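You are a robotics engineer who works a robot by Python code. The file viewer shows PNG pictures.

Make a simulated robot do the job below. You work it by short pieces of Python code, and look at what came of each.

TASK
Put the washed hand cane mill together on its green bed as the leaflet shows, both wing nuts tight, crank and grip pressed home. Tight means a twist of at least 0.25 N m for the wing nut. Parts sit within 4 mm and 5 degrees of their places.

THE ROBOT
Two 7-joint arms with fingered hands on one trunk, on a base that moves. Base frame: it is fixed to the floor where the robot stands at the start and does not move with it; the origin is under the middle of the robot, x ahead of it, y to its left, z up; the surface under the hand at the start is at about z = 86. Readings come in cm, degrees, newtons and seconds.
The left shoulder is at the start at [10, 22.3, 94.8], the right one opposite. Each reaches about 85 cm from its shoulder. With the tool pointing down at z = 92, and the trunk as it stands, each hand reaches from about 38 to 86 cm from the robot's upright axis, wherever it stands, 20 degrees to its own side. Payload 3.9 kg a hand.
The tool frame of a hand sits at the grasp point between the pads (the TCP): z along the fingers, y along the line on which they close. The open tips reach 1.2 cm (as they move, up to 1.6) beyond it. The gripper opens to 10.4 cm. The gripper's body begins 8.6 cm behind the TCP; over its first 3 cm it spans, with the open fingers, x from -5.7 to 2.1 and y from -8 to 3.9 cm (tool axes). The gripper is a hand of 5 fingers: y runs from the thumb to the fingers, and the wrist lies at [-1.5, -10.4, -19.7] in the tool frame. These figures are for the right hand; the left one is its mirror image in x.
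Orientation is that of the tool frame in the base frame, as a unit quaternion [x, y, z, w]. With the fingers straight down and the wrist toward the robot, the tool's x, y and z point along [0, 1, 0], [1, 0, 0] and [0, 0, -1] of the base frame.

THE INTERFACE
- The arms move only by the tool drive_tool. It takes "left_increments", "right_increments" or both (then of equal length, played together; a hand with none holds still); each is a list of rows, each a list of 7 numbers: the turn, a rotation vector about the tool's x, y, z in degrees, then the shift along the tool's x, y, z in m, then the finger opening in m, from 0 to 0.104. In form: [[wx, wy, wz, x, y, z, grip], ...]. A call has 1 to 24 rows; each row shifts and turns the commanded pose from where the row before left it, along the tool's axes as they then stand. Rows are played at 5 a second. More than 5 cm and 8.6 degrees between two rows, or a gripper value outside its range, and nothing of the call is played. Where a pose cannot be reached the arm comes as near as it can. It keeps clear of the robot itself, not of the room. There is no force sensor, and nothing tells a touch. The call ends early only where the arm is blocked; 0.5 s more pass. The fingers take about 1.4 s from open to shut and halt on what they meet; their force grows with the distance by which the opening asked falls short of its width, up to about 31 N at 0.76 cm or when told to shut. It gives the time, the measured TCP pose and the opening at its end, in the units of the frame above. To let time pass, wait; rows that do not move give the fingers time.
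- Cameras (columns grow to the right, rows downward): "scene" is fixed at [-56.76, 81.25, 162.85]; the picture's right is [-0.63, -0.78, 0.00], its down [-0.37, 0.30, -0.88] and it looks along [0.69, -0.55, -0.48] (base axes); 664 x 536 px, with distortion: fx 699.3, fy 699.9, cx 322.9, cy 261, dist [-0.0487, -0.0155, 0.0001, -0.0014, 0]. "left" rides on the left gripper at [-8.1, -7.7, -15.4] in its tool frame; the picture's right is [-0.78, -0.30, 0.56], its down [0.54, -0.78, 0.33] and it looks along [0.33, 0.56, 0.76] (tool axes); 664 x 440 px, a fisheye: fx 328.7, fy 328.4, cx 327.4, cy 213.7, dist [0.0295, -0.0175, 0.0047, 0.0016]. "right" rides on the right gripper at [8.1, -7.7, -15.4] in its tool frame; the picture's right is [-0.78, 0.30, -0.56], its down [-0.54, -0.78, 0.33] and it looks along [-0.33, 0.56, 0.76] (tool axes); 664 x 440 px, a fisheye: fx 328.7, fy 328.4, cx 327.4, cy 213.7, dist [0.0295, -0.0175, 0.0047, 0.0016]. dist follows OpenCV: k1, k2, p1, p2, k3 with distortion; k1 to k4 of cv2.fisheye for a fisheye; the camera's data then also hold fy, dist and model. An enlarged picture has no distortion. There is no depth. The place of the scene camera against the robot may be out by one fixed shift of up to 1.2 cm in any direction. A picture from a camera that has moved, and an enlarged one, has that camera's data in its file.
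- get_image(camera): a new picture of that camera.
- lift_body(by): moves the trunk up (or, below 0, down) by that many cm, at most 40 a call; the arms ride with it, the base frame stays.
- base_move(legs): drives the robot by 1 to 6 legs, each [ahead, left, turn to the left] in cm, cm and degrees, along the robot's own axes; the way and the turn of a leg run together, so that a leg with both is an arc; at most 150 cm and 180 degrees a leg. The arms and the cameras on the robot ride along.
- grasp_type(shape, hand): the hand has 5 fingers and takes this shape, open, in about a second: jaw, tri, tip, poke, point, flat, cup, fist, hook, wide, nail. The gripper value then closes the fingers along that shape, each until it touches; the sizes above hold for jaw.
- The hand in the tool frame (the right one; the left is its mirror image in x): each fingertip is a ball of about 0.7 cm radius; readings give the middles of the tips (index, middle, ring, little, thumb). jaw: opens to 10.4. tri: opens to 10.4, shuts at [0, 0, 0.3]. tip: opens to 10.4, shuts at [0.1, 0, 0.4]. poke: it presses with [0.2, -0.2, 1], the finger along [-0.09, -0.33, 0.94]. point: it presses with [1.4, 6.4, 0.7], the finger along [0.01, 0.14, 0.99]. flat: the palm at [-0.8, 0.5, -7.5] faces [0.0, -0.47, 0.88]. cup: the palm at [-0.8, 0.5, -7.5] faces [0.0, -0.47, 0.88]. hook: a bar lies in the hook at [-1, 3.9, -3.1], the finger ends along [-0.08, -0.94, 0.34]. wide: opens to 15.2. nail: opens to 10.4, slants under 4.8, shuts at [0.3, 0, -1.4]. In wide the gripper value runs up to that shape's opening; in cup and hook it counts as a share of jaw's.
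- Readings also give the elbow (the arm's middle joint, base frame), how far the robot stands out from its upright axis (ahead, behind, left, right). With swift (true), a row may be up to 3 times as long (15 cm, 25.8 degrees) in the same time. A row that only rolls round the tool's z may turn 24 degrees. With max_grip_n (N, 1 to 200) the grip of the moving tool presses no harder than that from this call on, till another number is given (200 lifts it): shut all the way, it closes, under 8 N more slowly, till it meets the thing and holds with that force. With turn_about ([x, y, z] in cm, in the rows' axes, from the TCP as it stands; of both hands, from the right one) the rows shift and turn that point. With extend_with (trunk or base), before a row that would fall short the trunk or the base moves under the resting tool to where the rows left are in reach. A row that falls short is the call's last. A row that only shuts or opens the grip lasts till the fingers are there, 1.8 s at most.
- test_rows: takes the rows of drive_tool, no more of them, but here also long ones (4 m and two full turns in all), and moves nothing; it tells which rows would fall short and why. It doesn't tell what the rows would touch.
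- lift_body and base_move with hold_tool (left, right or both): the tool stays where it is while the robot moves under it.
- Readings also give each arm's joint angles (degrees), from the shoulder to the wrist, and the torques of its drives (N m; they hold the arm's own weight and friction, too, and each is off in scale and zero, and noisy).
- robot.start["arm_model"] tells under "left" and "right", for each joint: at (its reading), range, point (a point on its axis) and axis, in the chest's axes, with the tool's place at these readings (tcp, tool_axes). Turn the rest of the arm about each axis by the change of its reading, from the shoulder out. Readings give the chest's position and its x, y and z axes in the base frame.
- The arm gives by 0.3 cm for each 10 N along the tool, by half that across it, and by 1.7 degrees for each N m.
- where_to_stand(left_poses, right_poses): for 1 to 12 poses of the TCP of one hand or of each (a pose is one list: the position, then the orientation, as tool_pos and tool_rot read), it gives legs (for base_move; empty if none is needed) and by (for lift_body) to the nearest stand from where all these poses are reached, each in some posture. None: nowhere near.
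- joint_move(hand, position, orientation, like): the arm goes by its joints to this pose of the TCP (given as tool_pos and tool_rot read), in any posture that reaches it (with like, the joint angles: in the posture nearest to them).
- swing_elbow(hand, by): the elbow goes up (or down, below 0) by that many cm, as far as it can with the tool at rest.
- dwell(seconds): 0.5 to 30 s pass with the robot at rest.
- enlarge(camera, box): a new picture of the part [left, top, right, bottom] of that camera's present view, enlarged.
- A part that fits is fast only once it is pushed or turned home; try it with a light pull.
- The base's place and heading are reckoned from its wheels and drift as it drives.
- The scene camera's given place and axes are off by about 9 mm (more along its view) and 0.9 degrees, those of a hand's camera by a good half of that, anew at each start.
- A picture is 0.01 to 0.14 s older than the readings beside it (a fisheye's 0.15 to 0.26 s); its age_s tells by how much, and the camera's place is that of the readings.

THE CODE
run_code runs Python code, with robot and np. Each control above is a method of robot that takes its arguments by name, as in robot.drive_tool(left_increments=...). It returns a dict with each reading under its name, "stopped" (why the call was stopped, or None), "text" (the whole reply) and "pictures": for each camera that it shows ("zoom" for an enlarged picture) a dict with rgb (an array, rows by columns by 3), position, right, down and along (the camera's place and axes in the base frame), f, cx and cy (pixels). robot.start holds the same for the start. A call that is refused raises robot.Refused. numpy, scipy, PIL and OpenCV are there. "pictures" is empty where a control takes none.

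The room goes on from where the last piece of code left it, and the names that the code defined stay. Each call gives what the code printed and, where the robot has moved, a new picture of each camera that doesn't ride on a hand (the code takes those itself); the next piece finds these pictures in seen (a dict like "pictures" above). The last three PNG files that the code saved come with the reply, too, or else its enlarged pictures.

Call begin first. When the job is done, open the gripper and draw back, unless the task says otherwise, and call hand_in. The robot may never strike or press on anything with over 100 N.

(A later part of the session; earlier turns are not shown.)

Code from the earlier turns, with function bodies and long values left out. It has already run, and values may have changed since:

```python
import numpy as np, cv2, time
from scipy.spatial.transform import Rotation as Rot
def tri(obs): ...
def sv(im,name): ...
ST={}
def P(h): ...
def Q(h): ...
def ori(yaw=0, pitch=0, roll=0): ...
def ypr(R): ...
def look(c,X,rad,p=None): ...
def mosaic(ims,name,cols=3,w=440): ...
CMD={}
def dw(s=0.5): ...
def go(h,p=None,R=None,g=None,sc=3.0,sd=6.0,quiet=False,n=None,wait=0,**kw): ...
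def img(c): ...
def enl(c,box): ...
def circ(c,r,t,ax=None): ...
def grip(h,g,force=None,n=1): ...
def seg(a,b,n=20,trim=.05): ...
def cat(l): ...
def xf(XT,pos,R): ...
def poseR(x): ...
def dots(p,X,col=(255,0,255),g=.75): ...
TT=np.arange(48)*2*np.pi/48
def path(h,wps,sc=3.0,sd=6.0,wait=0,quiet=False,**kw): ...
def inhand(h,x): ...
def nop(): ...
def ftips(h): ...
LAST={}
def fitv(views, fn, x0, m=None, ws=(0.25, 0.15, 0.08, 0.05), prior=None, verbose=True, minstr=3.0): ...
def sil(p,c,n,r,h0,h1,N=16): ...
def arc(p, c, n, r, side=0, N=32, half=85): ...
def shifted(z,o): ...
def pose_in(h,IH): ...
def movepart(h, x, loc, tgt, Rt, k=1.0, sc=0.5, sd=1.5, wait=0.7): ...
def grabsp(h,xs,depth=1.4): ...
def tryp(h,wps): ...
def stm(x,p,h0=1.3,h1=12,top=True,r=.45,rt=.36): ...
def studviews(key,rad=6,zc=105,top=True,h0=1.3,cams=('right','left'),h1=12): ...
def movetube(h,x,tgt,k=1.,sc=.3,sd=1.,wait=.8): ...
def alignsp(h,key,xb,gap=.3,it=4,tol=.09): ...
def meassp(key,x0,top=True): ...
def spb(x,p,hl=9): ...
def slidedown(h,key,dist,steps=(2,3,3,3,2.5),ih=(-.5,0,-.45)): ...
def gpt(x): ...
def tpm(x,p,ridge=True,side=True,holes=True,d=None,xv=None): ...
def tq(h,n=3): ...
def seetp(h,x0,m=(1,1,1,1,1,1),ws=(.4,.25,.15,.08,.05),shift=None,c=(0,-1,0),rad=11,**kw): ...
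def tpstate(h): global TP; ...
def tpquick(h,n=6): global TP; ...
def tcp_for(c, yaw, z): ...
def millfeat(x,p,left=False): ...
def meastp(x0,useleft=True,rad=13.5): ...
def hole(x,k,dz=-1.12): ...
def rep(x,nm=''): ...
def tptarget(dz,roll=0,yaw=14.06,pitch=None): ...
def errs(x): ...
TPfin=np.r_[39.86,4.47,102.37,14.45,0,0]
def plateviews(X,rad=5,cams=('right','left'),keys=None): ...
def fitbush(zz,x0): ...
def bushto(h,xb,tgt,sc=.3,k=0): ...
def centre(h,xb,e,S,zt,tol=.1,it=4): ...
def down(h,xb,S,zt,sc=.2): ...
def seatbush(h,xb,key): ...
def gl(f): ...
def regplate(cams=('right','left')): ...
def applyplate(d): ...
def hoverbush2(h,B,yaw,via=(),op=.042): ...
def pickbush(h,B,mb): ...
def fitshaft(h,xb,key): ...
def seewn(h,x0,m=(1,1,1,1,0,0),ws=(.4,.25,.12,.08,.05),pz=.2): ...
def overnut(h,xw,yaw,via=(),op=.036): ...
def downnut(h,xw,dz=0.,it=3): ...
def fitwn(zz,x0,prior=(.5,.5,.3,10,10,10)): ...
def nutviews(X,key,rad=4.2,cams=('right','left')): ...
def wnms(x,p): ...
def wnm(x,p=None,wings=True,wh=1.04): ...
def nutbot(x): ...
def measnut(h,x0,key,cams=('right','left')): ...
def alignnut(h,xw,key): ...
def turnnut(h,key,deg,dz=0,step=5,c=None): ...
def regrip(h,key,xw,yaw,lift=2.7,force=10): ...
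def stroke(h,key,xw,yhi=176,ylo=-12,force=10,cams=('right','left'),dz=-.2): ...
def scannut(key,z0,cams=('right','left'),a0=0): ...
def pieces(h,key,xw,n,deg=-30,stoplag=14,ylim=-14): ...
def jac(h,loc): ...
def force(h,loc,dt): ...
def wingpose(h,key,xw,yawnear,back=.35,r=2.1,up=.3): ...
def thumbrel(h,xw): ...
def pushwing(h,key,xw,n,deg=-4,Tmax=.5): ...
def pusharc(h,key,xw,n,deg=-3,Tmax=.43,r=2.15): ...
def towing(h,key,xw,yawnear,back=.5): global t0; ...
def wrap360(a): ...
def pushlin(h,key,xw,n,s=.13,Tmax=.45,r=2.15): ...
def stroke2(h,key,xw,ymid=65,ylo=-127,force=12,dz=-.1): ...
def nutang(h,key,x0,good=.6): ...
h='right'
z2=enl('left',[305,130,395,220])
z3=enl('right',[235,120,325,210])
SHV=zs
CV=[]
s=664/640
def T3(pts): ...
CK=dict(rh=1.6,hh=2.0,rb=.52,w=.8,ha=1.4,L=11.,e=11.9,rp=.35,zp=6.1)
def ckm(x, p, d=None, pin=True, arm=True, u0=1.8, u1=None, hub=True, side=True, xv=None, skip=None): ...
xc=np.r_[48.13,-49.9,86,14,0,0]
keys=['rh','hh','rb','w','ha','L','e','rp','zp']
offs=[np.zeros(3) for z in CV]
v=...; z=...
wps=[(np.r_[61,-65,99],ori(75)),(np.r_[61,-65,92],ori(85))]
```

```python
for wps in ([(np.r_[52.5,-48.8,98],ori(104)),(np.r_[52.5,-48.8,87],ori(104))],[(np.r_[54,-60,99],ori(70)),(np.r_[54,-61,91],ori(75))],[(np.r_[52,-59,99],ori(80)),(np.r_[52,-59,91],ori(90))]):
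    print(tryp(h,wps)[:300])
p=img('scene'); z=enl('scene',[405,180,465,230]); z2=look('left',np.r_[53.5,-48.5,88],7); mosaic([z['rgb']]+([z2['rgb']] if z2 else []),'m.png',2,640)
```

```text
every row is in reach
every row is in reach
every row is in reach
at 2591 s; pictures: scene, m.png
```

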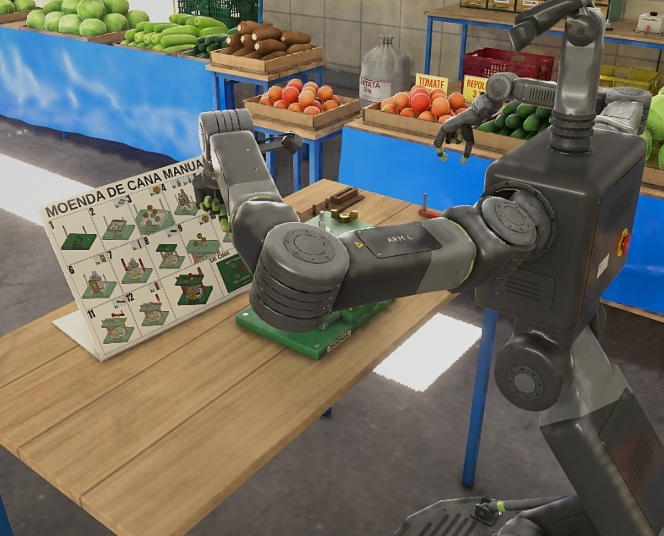

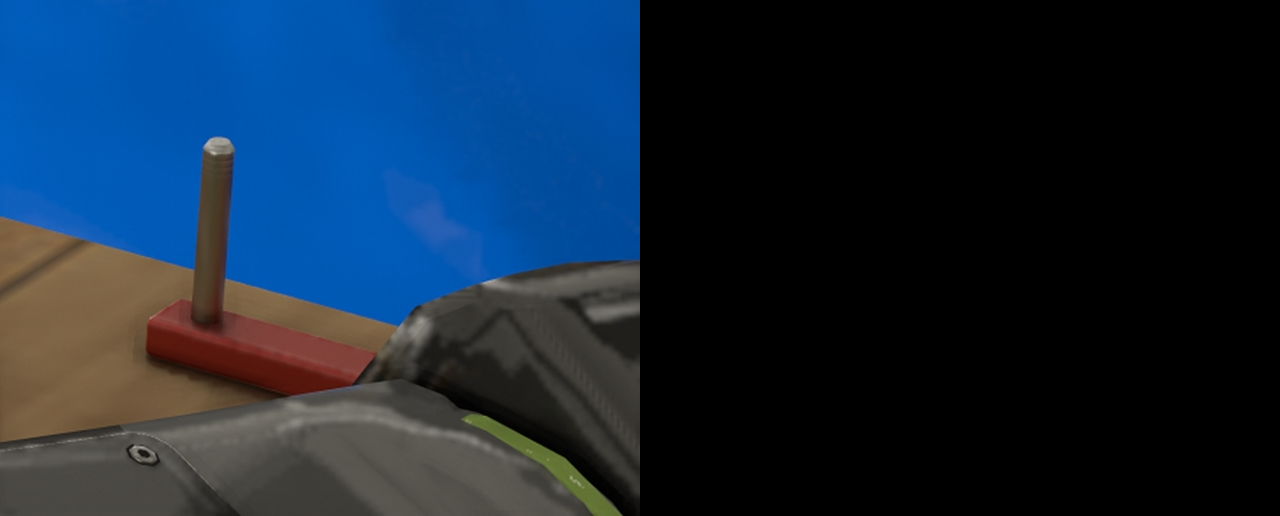

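```python
path(h,[(np.r_[54,-60,99],ori(70)),(np.r_[54,-61,91],ori(75))],wait=.6); dw()
z=look('right',np.r_[53.5,-48.5,88],9); z2=look('right',np.r_[49.5,-49.5,87],4)
CV.append(z); offs.append(np.zeros(3))
CK.update(rh=1.5,hh=2.0,rb=.53,w=.9,ha=1.0,L=11.15,e=12.35,rp=.38,zp=6.0)
x=fitv([z],ckm,xc,(1,1,1,1,0,0),ws=(.3,.2,.1,.06),prior=[.3,.3,.2,2,1,1])
mosaic([dots(z,ckm(x,z)[0]),z2['rgb']],'m.png',2,664)
```

```text
R t2594 [ 54.22 -60.97  90.92] ypr [74.7 -0.   0.1] g 3.64 e [ 0.22  0.03 -0.08] [ 0.   0.1 -0.3] q [  88   77 -104   56  138  -74  -94]
fit [47.98, -49.92, 85.93, 13.98, 0.0, 0.0] inl 0.78 med 0.007
at 2595 s; pictures: scene, m.png
```

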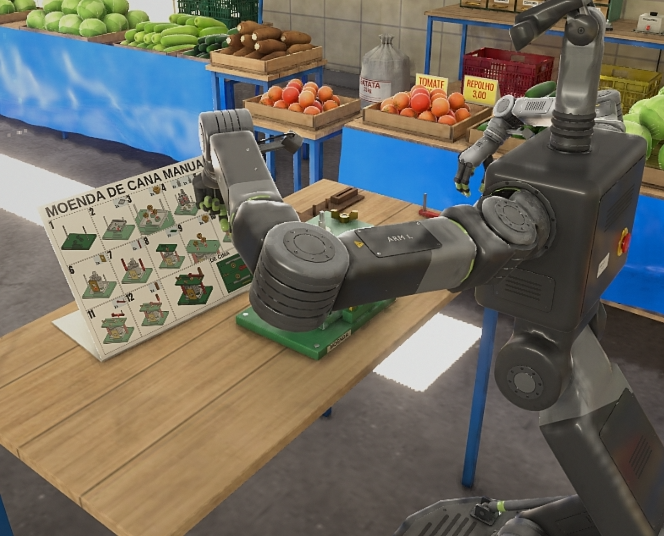

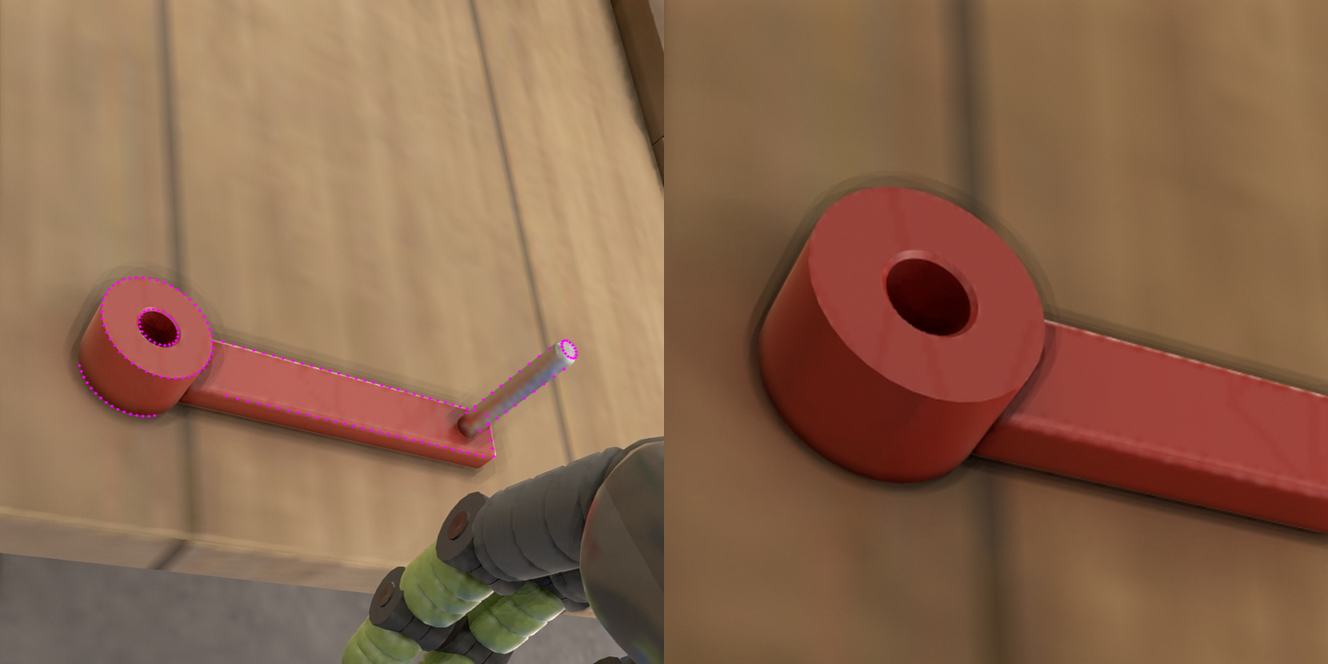

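```python
xh=fitv([z2],lambda x,p:ckm(x,p,pin=False,u1=4),x,(1,1,1,0,0,0),ws=(.1,.06,.04),prior=[.2,.2,.1,2,1,1])
im=z2['rgb']
for r in (.45,.5,.55):
    pass
a=dots(z2,np.vstack([circ(xh[:3]+[0,0,2],r,TT[::2])[0] for r in (.45,.55)]))
def shm(x,p,r=.5,zt=107.05,zs=105.1,rt=.4):
    c=np.r_[x[:2],0]; n=np.array([0,0,1.]); dz=x[2]
    return cat([circ(c+[0,0,zt+dz],rt,TT[::2]),sil(p,c,n,r,zs+.2+dz,zt-.2+dz,12),sil(p,c,n,.69,103.5+dz,zs-.25+dz,10)])
outs=[]
for zz_ in SHV:
    y=fitv([zz_],lambda y,p:shm(np.r_[y[:2],0],p,r=y[2],zt=y[3],rt=y[4]),np.r_[40.46,2.02,.5,107.05,.4],ws=(.2,.1,.06,.04),prior=[.2,.2,.05,.2,.05]); outs.append(dots(zz_,shm(np.r_[y[:2],0],zz_,r=y[2],zt=y[3],rt=y[4])[0]))
mosaic([a]+outs,'a.png',3,640)
xc=np.r_[48.04,-49.9,86,14.05,0,0]; UG=4.6
gp=xc[:3]+poseR(xc).apply([UG,0,0])
path(h,[(np.r_[54,-60,98],ori(80)),(np.r_[gp[:2],98],ori(104))],wait=.5); grip(h,.032,force=6)
go(h,np.r_[gp[:2],90],ori(104),sc=1.2,wait=.6); dw()
z=look('right',xc[:3]+poseR(xc).apply([4,0,1]),7.5); x=fitv([z],lambda x,p:ckm(x,p,pin=False,u1=9),xc,(1,1,1,1,0,0),ws=(.3,.2,.1,.06),prior=[.3,.3,.2,2,1,1])
sv(dots(z,ckm(x,z)[0]),'m.png'); print(inhand(h,x)[0],ftips(h))
```

```text
fit [47.99, -49.9, 85.89, 13.98, 0.0, 0.0] inl 0.88 med 0.006
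fit [40.44, 2.04, 0.49, 107.13, 0.48] inl 0.90 med 0.003
fit [40.48, 2.04, 0.51, 107.06, 0.38] inl 0.69 med 0.003
R t2598 [ 52.55 -48.91  98.07] ypr [103.8  -0.1   0. ] g 3.64 e [ 0.05 -0.13  0.07] [-0.1 -0.  -0.2] q [ 95  72 -97  72 129 -88 -93]
R t2602 [ 52.58 -48.62  89.95] ypr [104.3  -0.1   0. ] g 3.45 e [ 0.08  0.16 -0.05] [-0.1 -0.   0.3] q [  84   70  -97   69  130  -80 -100]
fit [48.0, -49.81, 85.91, 13.83, 0.0, 0.0] inl 0.68 med 0.007
[ 4.73 -0.    4.04] [[0.89, 2.22, 0.48], [-0.9, 2.27, 0.37], [-0.05, -2.43, 0.41]]
at 2602 s; pictures: scene, a.png, m.png
```

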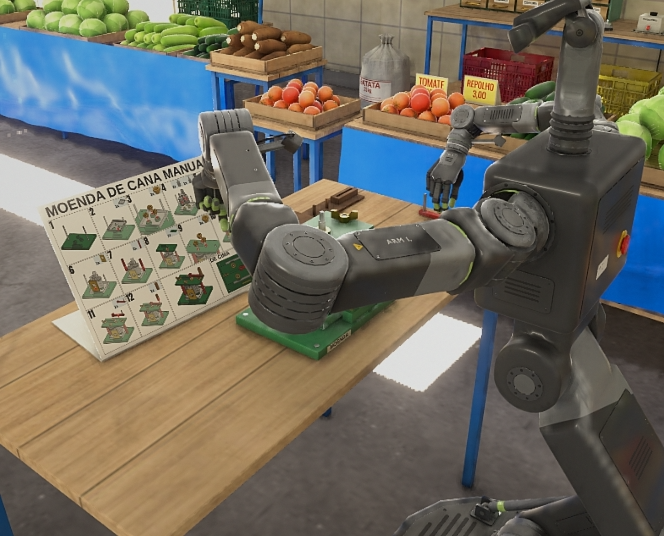

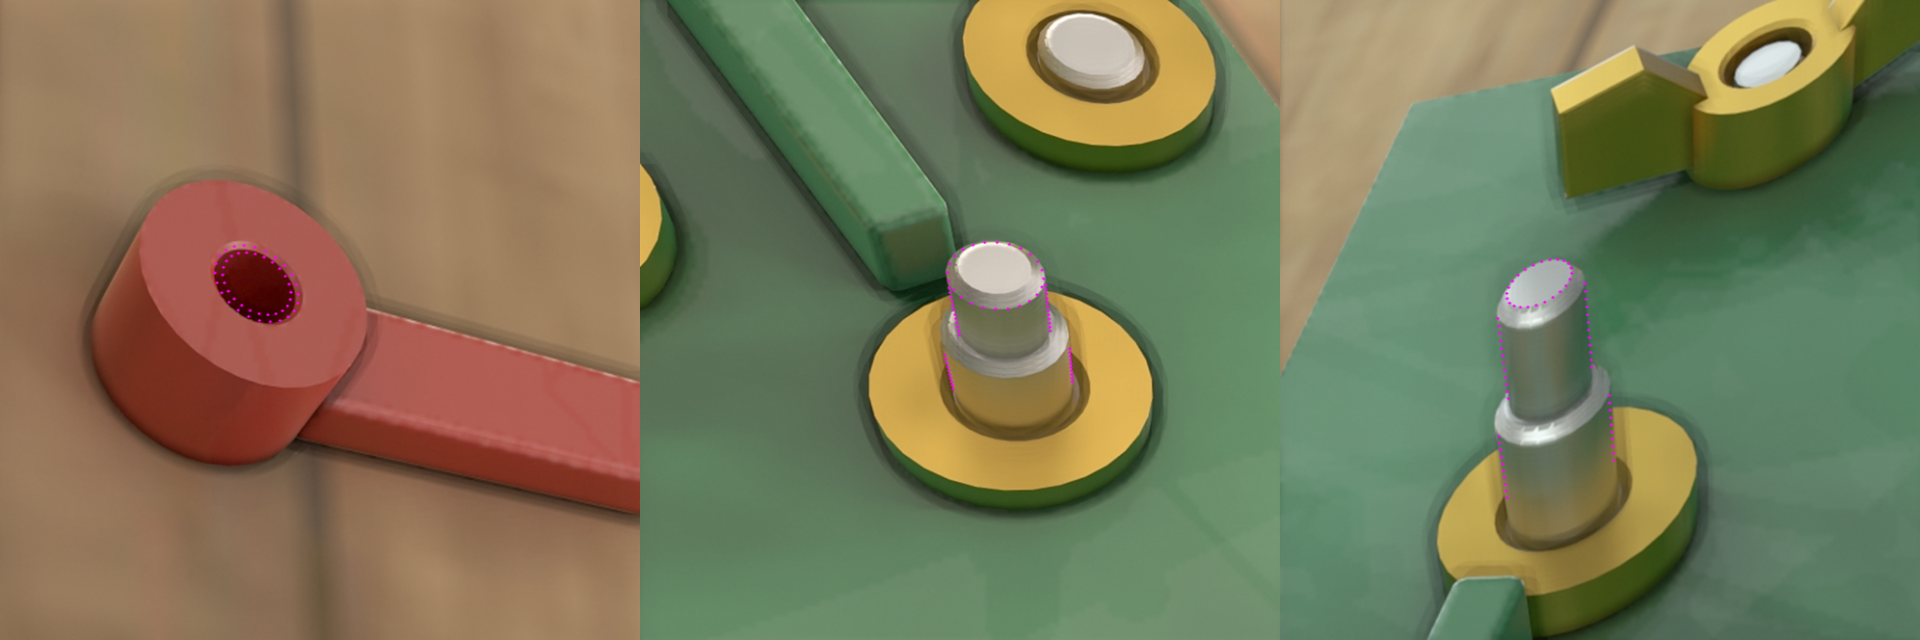

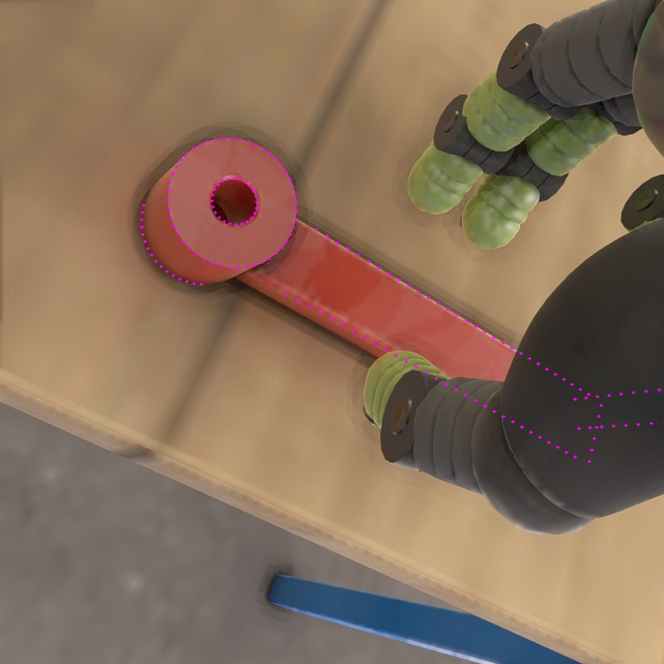

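```python
def ckview(x0,m=(1,1,1,1,0,0),prior=[.3,.3,.2,2,2,2],ws=(.25,.15,.08,.05),rad=5.5,u1=6.3):
    z=look('right',x0[:3]+poseR(x0).apply([2.2,0,1]),rad); fn=lambda x,p:ckm(x,p,pin=False,u1=u1)
    x=fitv([z],fn,x0,m,ws=ws,prior=prior,verbose=False); LAST['z']=z; LAST['ck']=dots(z,fn(x,z)[0]); return x
go(h,CMD[h][0]+[0,0,-2.1],sc=.6,wait=.6); x=ckview(x); print(x.round(2),inhand(h,x)[0].round(2))
go(h,CMD[h][0]+[0,0,-.25],sc=.12,wait=.6); t0=tq(h,2)
for i in range(6):
    x=ckview(x); ih=inhand(h,x)[0]; F,_=force(h,np.array([0,0,1.]),tq(h,2)-t0); print(x.round(2),ih.round(2),'F',F.round(1),'lag',(P(h)-CMD[h][0]).round(2),round(fitv.inl,2))
    if F[2]<-2 or ih[2]<1.1: break
    go(h,CMD[h][0]+Q(h).apply([0,ih[1]*.4,0])+[0,0,-.13],sc=.07,wait=.5,quiet=True)
sv(LAST['ck'],'m.png')
```

```text
R t2604 [ 52.44 -48.76  87.87] ypr [104.3  -0.1   0. ] g 3.45 e [-0.06  0.02 -0.03] [-0.1 -0.   0.3] q [  86   70 -102   68  132  -77 -102]
[ 48.09 -49.81  85.83  14.07   0.     0.  ] [4.48 0.06 2.04]
R t2606 [ 52.49 -48.93  87.62] ypr [104.3  -0.1   0. ] g 3.45 e [-0.01 -0.15 -0.03] [-0.1 -0.   0.3] q [  85   70 -102   68  133  -77 -103]
[ 48.1  -49.69  85.82  13.77   0.     0.  ] [4.44 0.36 1.81] F [0.1 0.1 0.1] lag [-0.01 -0.16 -0.03] 0.8
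[ 48.12 -49.72  85.79  14.04   0.     0.  ] [4.46 0.17 1.82] F [0.  0.1 0.1] lag [ 0.01 -0.16  0.09] 0.82
[ 48.03 -49.73  85.66  14.03   0.     0.  ] [4.53 0.04 1.77] F [-0.  -0.5  0.6] lag [-0.05 -0.06  0.04] 0.82
[ 48.03 -49.63  85.67  14.08   0.     0.  ] [4.55 0.07 1.63] F [ 0.1 -0.   0.2] lag [0.02 0.01 0.05] 0.76
[ 48.09 -49.56  85.95  14.08   0.     0.  ] [4.47 0.12 1.18] F [-0.1  0.7 -2.6] lag [ 0.01 -0.07  0.03] 0.82
at 2617 s; pictures: scene, m.png
```

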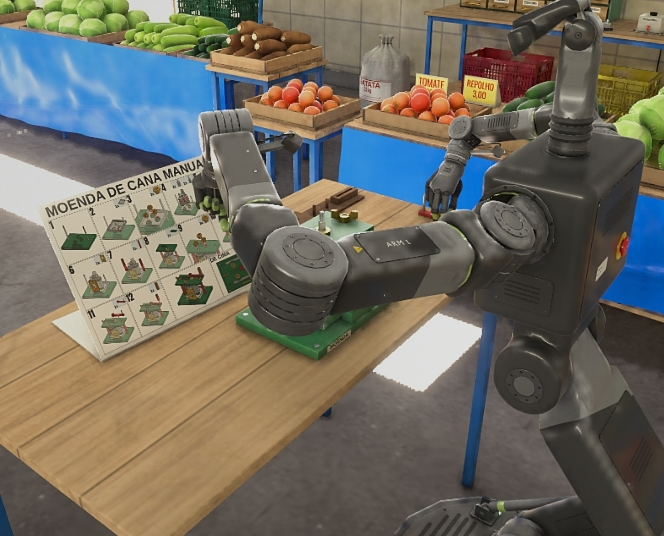

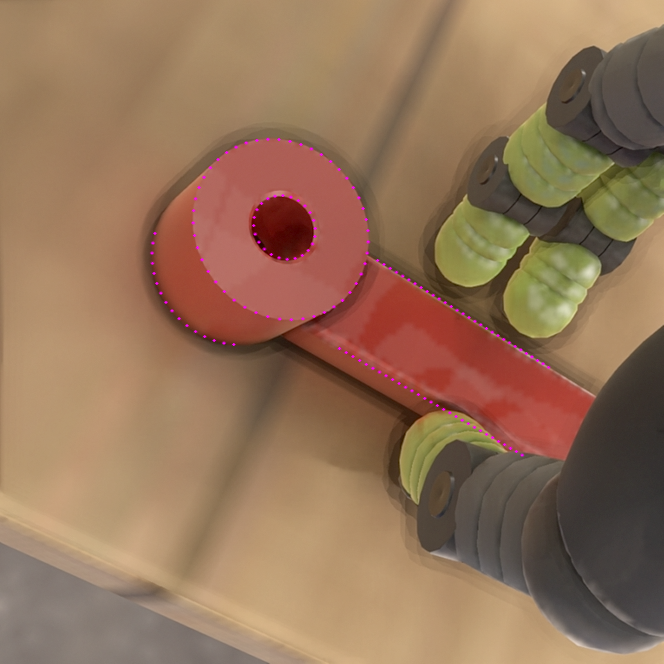

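```python
grip(h,0.0,force=6); dw(); print(ST['right_grip_width'],ftips(h)); F,_=force(h,np.array([0,0,1.]),tq(h,2)-t0); print(F.round(1))
grip(h,0.0,force=12); dw(); print(ST['right_grip_width'],ftips(h)); F,_=force(h,np.array([0,0,1.]),tq(h,2)-t0); print(F.round(1))
CK['rb']=.58
x=ckview(x); print(x.round(2),inhand(h,x)[0].round(2),fitv.inl); sv(LAST['ck'],'m.png')
```

```text
1.26 [[0.96, 1.29, 0.41], [-0.79, 1.21, 0.35], [0.02, -1.68, 0.34]]
[-0.5  1.6 -3.5]
1.03 [[0.84, 1.2, 0.43], [-0.92, 1.17, 0.44], [0.03, -1.58, 0.43]]
[-0.4  1.2 -3.4]
[ 48.03 -49.84  85.96  16.82   0.     0.  ] [ 4.56 -0.24  1.28] 0.6351351351351351
at 2622 s; pictures: scene, m.png
```

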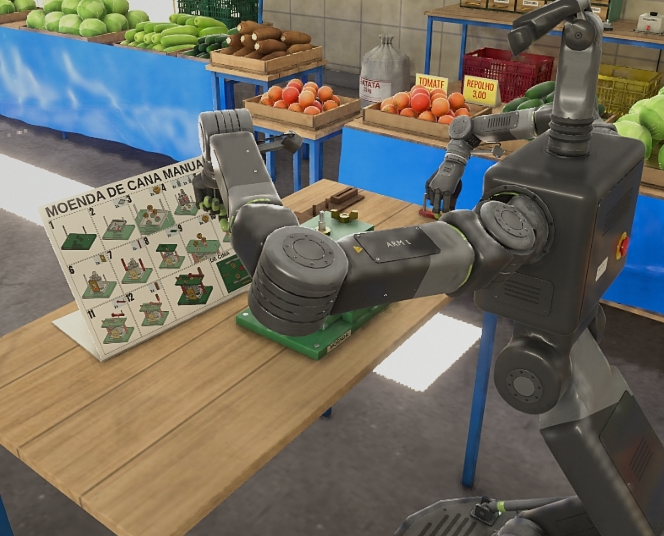

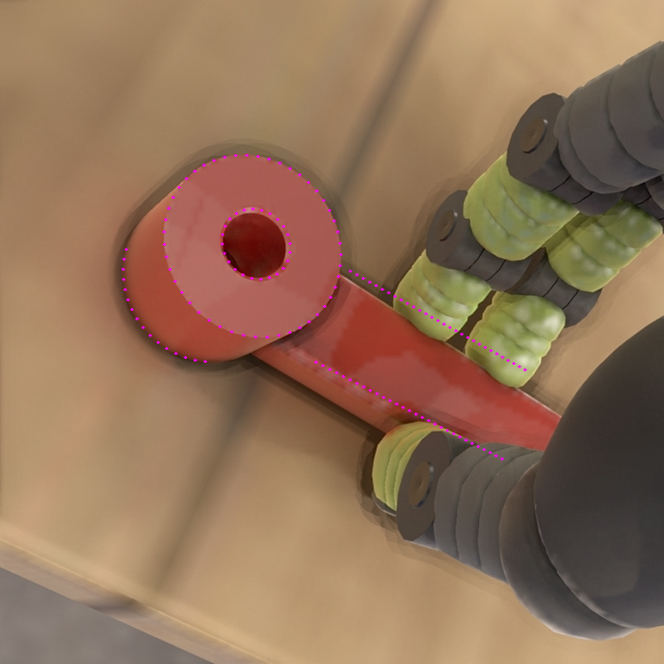

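```python
z=look('right',P(h)+[0,0,-.3],2.8); tips=P(h)+Q(h).apply(np.array(ST['right_fingertips'])[[0,1,4]])
x0=np.r_[48.05,-49.8,85.95,13.5,0,0]
x=fitv([LAST['z']],lambda x,p:ckm(x,p,pin=False,u1=6.5),x0,(1,1,1,1,0,0),ws=(.12,.08,.05),prior=[.2,.2,.2,1,2,2]); print(inhand(h,x)[0])
a=dots(z,np.vstack([ckm(x,z,pin=False,u1=7)[0],tips]))
z2=enl('scene',[410,185,470,235])
mosaic([a,z['rgb'],z2['rgb']],'m.png',3,640)
```

```text
fit [48.03, -49.84, 85.95, 12.91, 0.0, 0.0] inl 0.65 med 0.007
[ 4.56 -0.24  1.28]
at 2622 s; pictures: m.png
```

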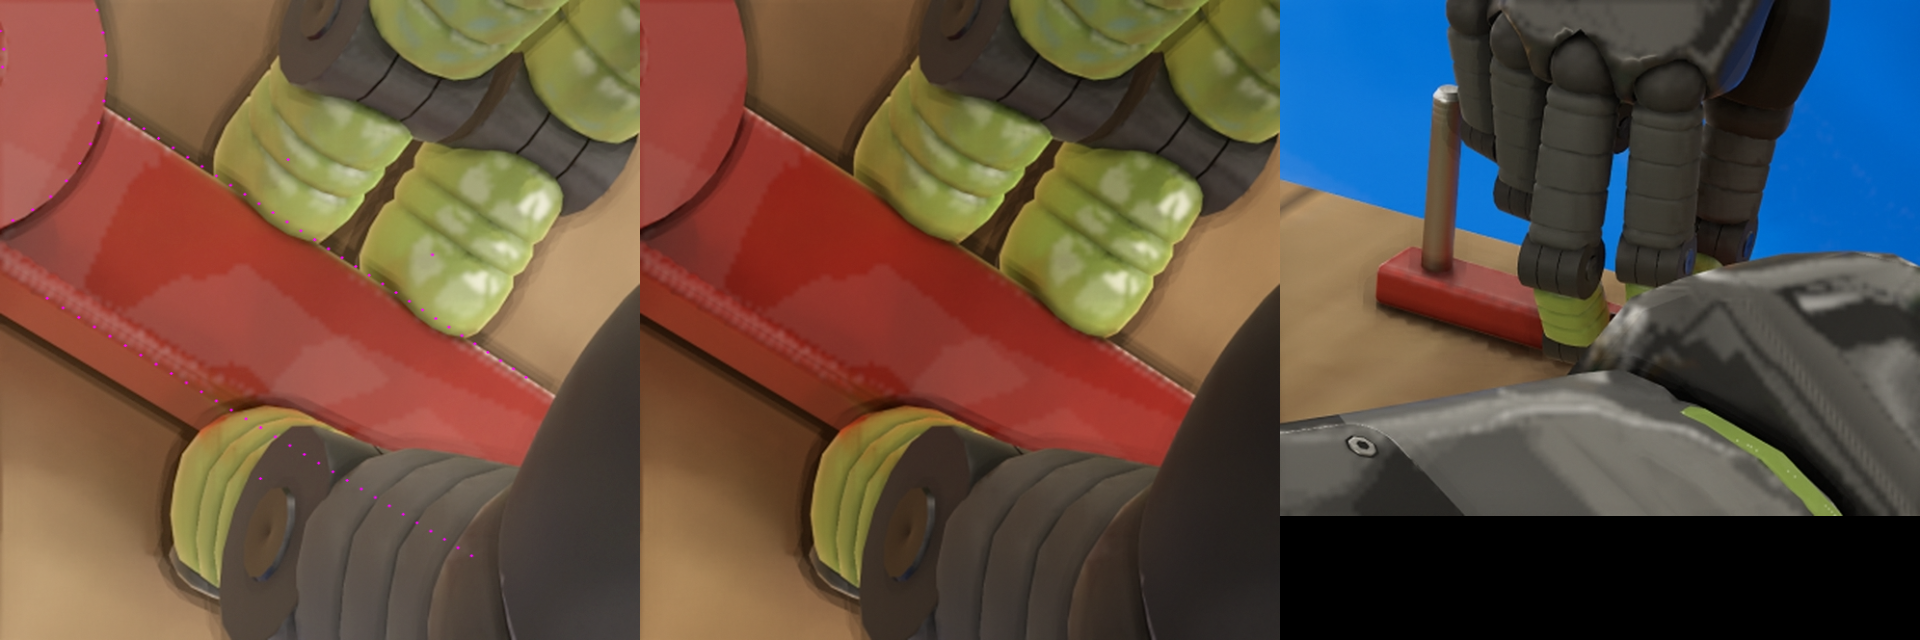

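```python
CK.update(w=.8)
go(h,CMD[h][0]+[0,0,1.1],sc=.25,wait=.6); print(ST['right_grip_width'],ftips(h))
F,_=force(h,np.array([0,0,1.]),tq(h,2)-t0); print(F.round(1))
x=x+[0,0,1,0,0,0]
x=ckview(x,m=(1,1,1,1,1,1),prior=[.3,.3,.3,2,3,3],ws=(.2,.12,.08,.05)); print(x.round(2),inhand(h,x)[0].round(2),fitv.inl)
z2=enl('scene',[410,185,470,235])
mosaic([LAST['ck'],z2['rgb']],'m.png',2,640)
```

```text
R t2624 [ 52.47 -48.63  88.11] ypr [104.3  -0.1  -0.1] g 1.03 e [ 0.03 -0.1  -0.12] [-0.1 -0.1  0.3] q [  86   70 -101   69  132  -78 -102]
1.03 [[0.84, 1.2, 0.43], [-0.92, 1.17, 0.44], [0.03, -1.58, 0.43]]
[0.1 0.5 1. ]
[ 47.95 -49.75  86.99  13.05   0.63   0.09] [4.66 0.02 1.1 ] 0.668918918918919
at 2625 s; pictures: scene, m.png
```

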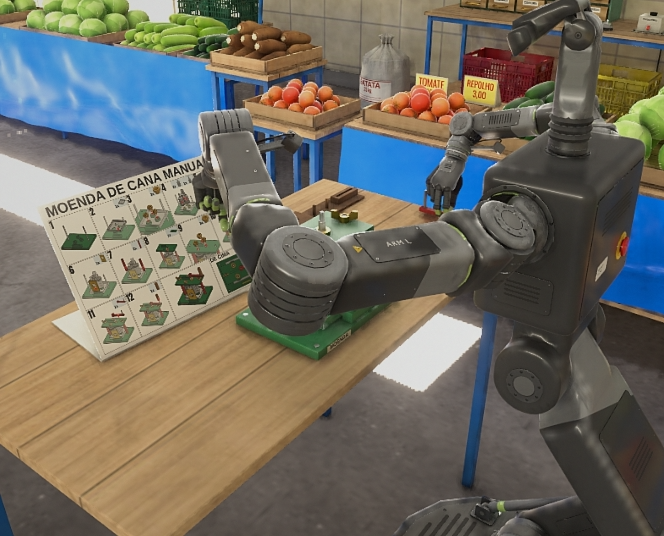

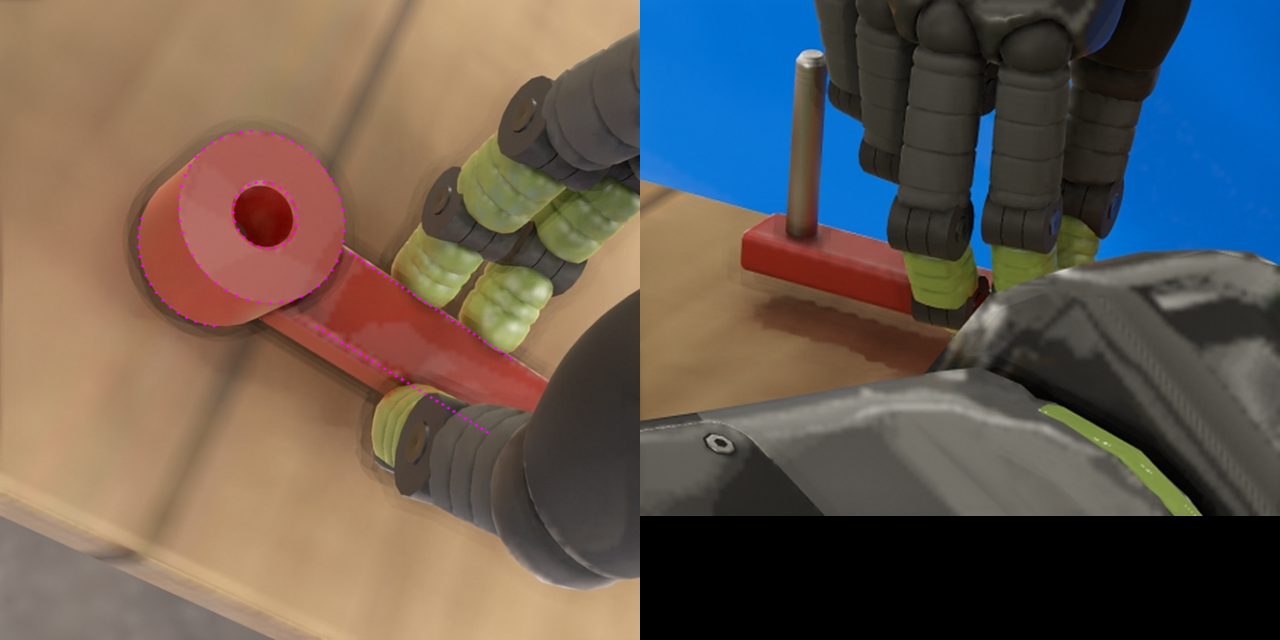

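```python
IH=inhand(h,x)
go(h,np.r_[51,-42,89.5],ori(104),sc=1.2,wait=.5)
x=ckview(pose_in(h,IH),m=(1,1,1,1,1,1),prior=[.3,.3,.3,2,3,3],ws=(.15,.08,.05)); print(x.round(2),inhand(h,x)[0].round(2),fitv.inl)
SHP=np.r_[40.46,2.03]; CY=14.45-90
tp=SHP+UG*np.r_[np.cos(np.radians(CY)),np.sin(np.radians(CY))]
wps=[(np.r_[51,-38,104],ori(90)),(np.r_[49,-22,112],ori(45)),(np.r_[tp,111.5],ori(15))]
print(tryp(h,wps)); path(h,wps,sc=2,sd=4,wait=.6); print(ST['right_grip_width'])
x=ckview(pose_in(h,IH),m=(1,1,1,1,1,1),prior=[.3,.3,.3,2,3,3],ws=(.15,.08,.05)); print(x.round(2),inhand(h,x)[0].round(2),fitv.inl)
zl=look('left',np.r_[SHP+[1,-4],109],9)
mosaic([LAST['ck'],dots(zl,ckm(x,zl)[0])],'m.png',2,664)
```

```text
R t2627 [ 50.91 -41.99  89.5 ] ypr [104.3  -0.1  -0.1] g 1.13 e [-0.09  0.01  0.  ] [-0.1 -0.1  0.3] q [ 86  70 -99  82 128 -71 -90]
[ 46.45 -43.28  88.32  15.73   0.52   0.75] [ 4.64 -0.15  1.18] 0.4391891891891892
every row is in reach
R t2636 [ 41.82  -2.37 111.58] ypr [14.9 -0.  -0.2] g 1.17 e [0.21 0.05 0.08] [-0.2 -0.  -0.1] q [123  15 -99 108  81 -82  93]
1.17
[ 40.54   2.16 110.12 -75.74  -0.31  -0.82] [ 4.71 -0.06  1.45] 0.6486486486486487
at 2636 s; pictures: scene, m.png
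```

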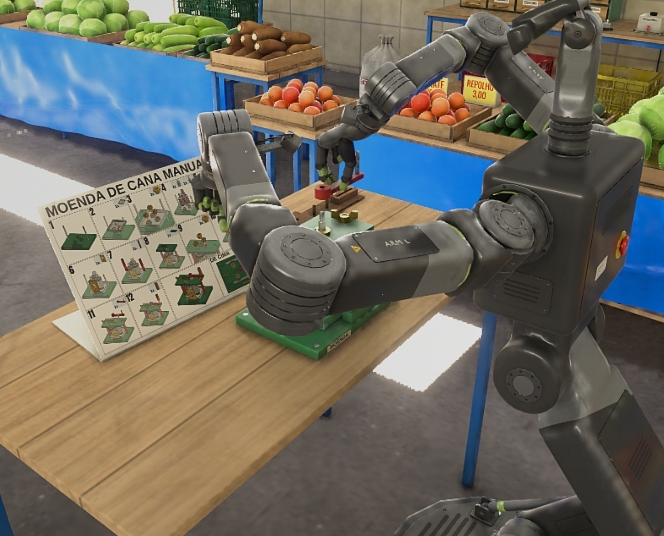

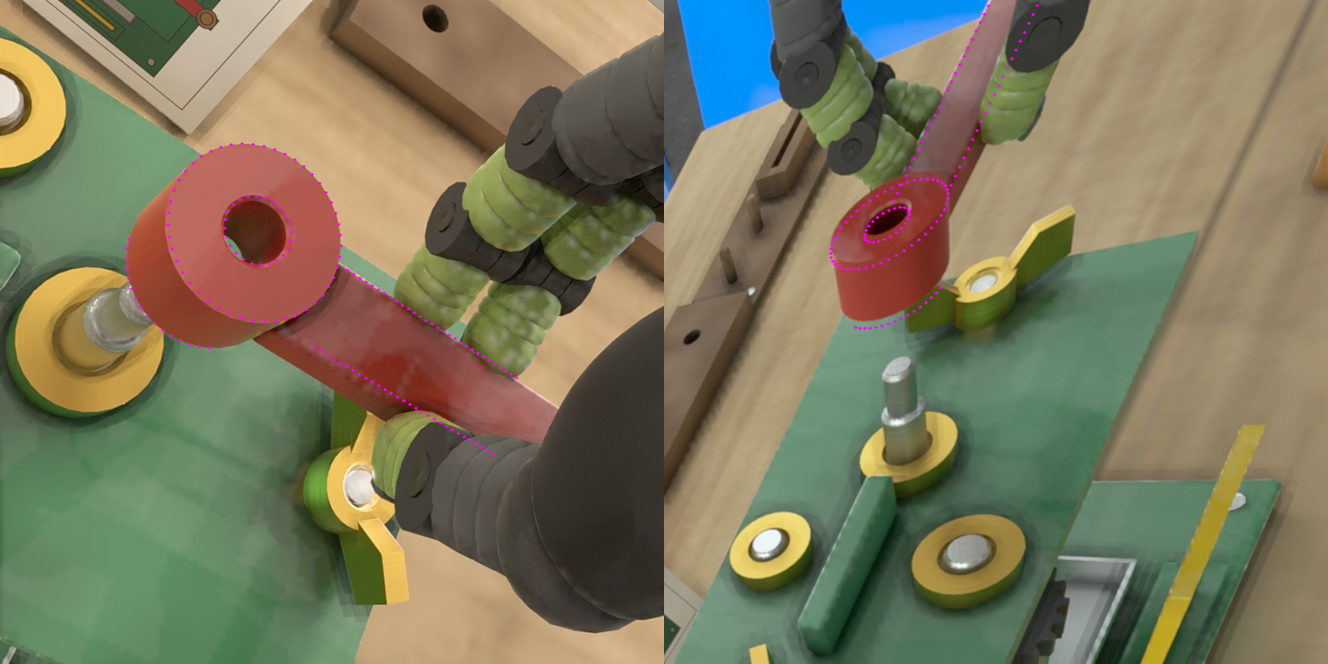

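```python
HK={k:hole(TPfin,k,0) for k in ('drive','far','near')}; print(HK)
RF=dict(drive=np.r_[HK['drive'][:2],1.55],far=np.r_[HK['far'][:2],1.55],near=np.r_[HK['near'][:2],1.7])
def refm(o,p,RF_=None,thin=True,keys=('drive','far','near')):
    RF_=RF_ or RF; n=np.array([0,0,1.]); c=np.r_[SHP,0]+o
    L=[circ(np.r_[RF_[k][:2],103.25]+o,RF_[k][2],TT) for k in keys]+[sil(p,c,n,.69,103.4,104.85,14)]
    if thin: L+=[sil(p,c,n,.5,105.3,106.85,14)]
    return cat(L)
# calibrate bush circles on the earlier plate-aligned views
ZB=[LAST['zbright'],LAST['zbleft']]
for k in RF:
    y=fitv(ZB+(SHV if k=='drive' else []),lambda y,p:circ(np.r_[y[:2],y[3]],y[2],TT),np.r_[RF[k],103.25],ws=(.25,.15,.08,.05),prior=[.2,.2,.3,.1]); RF[k]=y[:3]
zs_=look('scene',np.r_[SHP+[1,-4],108],9)
mosaic([dots(z,refm(np.zeros(3),z)[0]) for z in ZB+[zs_]],'m.png',3,640)
```

```text
{'drive': array([ 40.48,   2.05, 102.37]), 'far': array([ 42.89,   7.52, 102.37]), 'near': array([ 35.73,   5.68, 102.37])}
fit [40.48, 2.12, 1.65, 103.19] inl 0.62 med 0.006
fit [42.9, 7.64, 1.66, 103.16] inl 0.77 med 0.006
fit [35.74, 5.82, 1.66, 103.14] inl 0.61 med 0.004
at 2636 s; pictures: m.png
```

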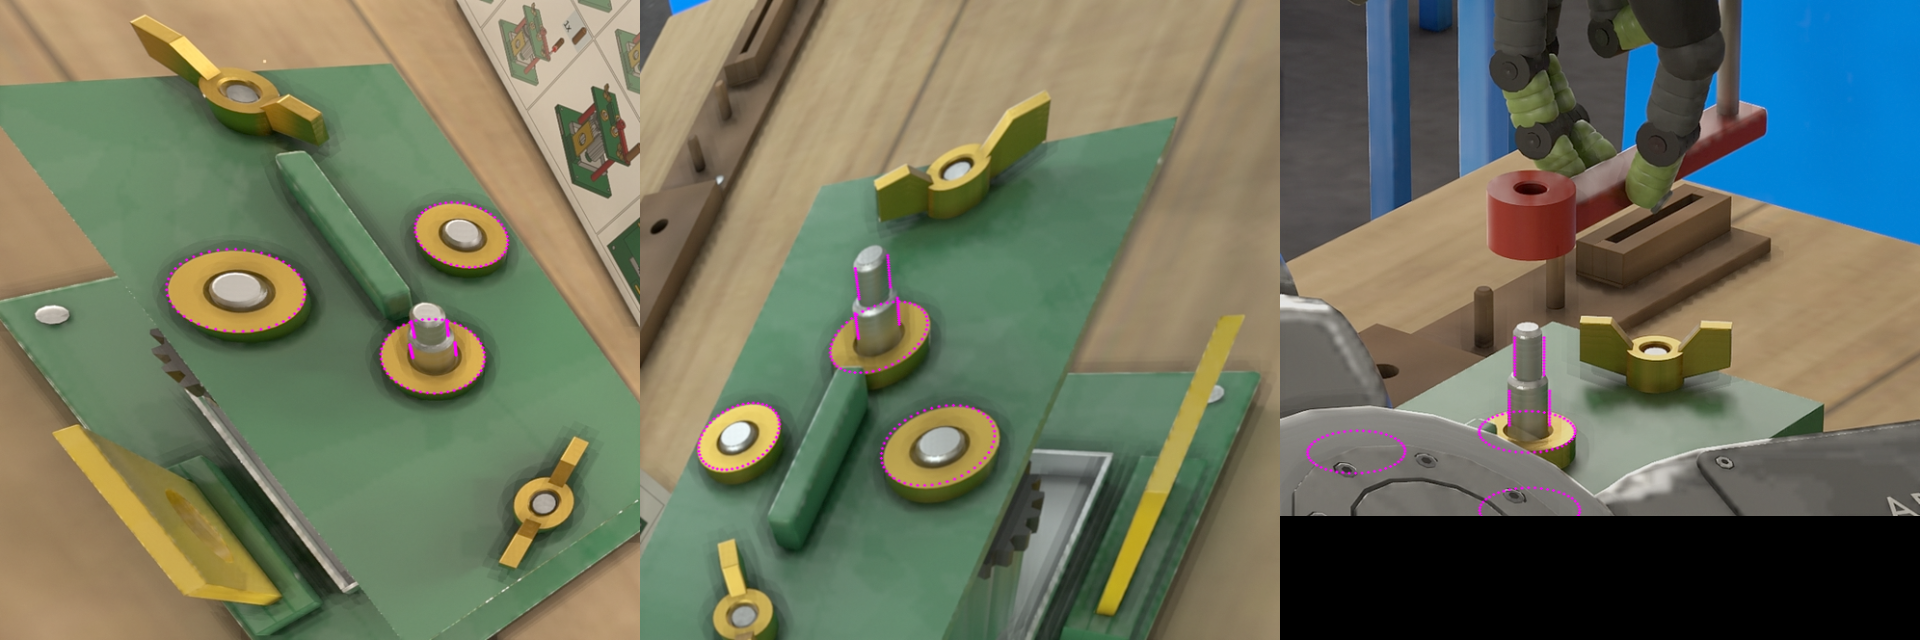

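```python
SHP=np.r_[40.48,2.05]
for k in RF: RF[k]=np.r_[HK[k][:2],1.655]
def refm(o,p,thin=(105.3,106.85),keys=('drive','far','near'),top=False):
    n=np.array([0,0,1.]); c=np.r_[SHP,0]+o
    L=[circ(np.r_[RF[k][:2],103.2]+o,RF[k][2],TT) for k in keys]+[sil(p,c,n,.69,103.4,104.8,14)]
    if thin: L+=[sil(p,c,n,.5,thin[0],thin[1],14)]
    if top: L+=[circ(c+[0,0,107.05],.38,TT[::3])]
    return cat(L)
OF={c:np.zeros(3) for c in ('right','left','scene')}
def ckm2(x,p,cam):
    n=poseR(x).apply([0,0,1]); L=[sil(p,x[:3],n,1.5,1.05 if cam!='left' else .1,1.9,8),arc(p,x[:3],n,1.5,-1,20,70)]
    if cam=='right': L=[ckm(x,p,pin=False,u1=6.3)]
    elif cam=='left': L+=[ckm(x,p,pin=False,u1=9,side=False)]
    else: L+=[ckm(x,p,pin=True,side=False,u0=7.5)]
    return cat(L)
def meas(x0,cams=('right','left','scene'),m=(1,1,1,1,1,1),prior=[.3,.3,.3,1.5,2,2],name='m.png',ws=(.25,.15,.08,.05)):
    V=[];pics=[]; zb=x0[2]
    for c in cams:
        if c=='scene': z=look(c,np.r_[SHP+[1.1,-4.5],107.3],7.5); kw=dict(keys=('drive',),thin=(105.3,min(106.85,zb-.5)) if zb>106 else None,top=zb>107.9)
        elif c=='left': z=look(c,np.r_[SHP+[0,0],105.6],6); kw=dict(keys=('drive','far','near'),thin=(105.3,min(106.85,zb-1.2)) if zb>106.8 else None,top=zb>109)
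        else: z=look(c,np.r_[SHP+[0,0],105.2],6.5); kw=dict(keys=('drive','far','near'),thin=None)
        if z is None: continue
        o=fitv([z],lambda o,p:refm(o,p,**kw),OF[c],ws=(.3,.15,.08,.05),prior=[.2,.2,.2],verbose=False); OF[c]=o; q=shifted(z,o); q['cam']=c; q['kw']=kw; V.append(q); q['inl']=fitv.inl
    x=fitv(V,lambda x,p:ckm2(x,p,p['cam']),x0,m,ws=ws,prior=prior,verbose=False); LAST['V']=V
    print('crank',x.round(2),'d',(x[:2]-SHP).round(2),'inl %.2f'%fitv.inl,[(q['cam'][0],OF[q['cam']].round(2).tolist(),round(q['inl'],2)) for q in V])
    mosaic([dots(q,np.vstack([ckm2(x,q,q['cam'])[0],refm(np.zeros(3),q,**q['kw'])[0]])) for q in V],name,3,640); return x
x=meas(x); x=meas(x)
```

```text
crank [ 40.49   1.88 110.15 -76.53  -1.01   0.76] d [ 0.01 -0.17] inl 0.58 [('r', [0.08, 0.26, -0.06], np.float64(0.81)), ('l', [0.19, 0.14, 0.08], np.float64(0.79)), ('s', [0.0, 0.02, 0.1], np.float64(0.76))]
crank [ 40.49   1.86 110.14 -77.26  -1.45   0.69] d [ 0.01 -0.19] inl 0.59 [('r', [0.09, 0.26, -0.07], np.float64(0.78)), ('l', [0.19, 0.14, 0.08], np.float64(0.8)), ('s', [-0.03, 0.05, 0.12], np.float64(0.75))]
at 2636 s; pictures: m.png
```

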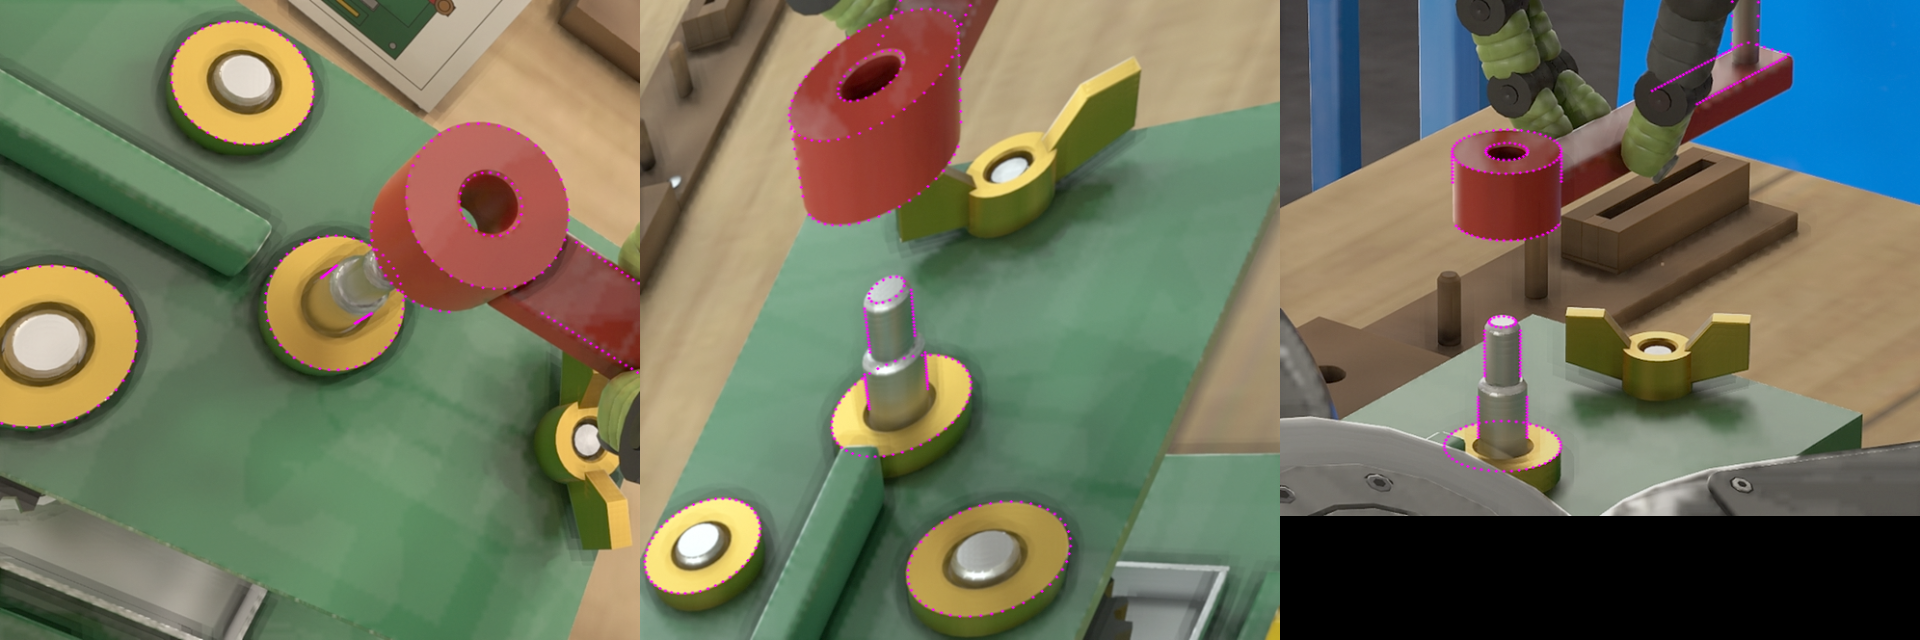

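```python
RT=Rot.from_euler('z',CY,degrees=True)
x=movepart(h,x,np.zeros(3),np.r_[SHP,107.6],RT,k=.6,sc=.5,sd=1,wait=.7); x=meas(x); print(inhand(h,x)[0].round(2),ypr(Q(h)))
x=movepart(h,x,np.zeros(3),np.r_[SHP,107.25],RT,k=.5,sc=.15,sd=1,wait=.7); x=meas(x); print(inhand(h,x)[0].round(2),ypr(Q(h)))
```

```text
crank [ 40.39   1.84 107.54 -75.25   0.94   1.11] d [-0.09 -0.21] inl 0.61 [('r', [0.09, 0.13, -0.0], np.float64(0.6)), ('l', [0.18, 0.14, 0.06], np.float64(0.84)), ('s', [-0.04, 0.06, 0.12], np.float64(0.83))]
[ 4.31 -0.13  1.3 ] [15.74 -0.3   0.78]
crank [ 40.37   2.03 107.27 -75.08   0.78   0.76] d [-0.11 -0.02] inl 0.65 [('r', [0.04, 0.12, 0.07], np.float64(0.56)), ('l', [0.18, 0.14, 0.07], np.float64(0.82)), ('s', [-0.04, 0.06, 0.12], np.float64(0.82))]
[ 4.22 -0.02  1.27] [15.81 -0.92  0.46]
at 2640 s; pictures: scene, m.png
```

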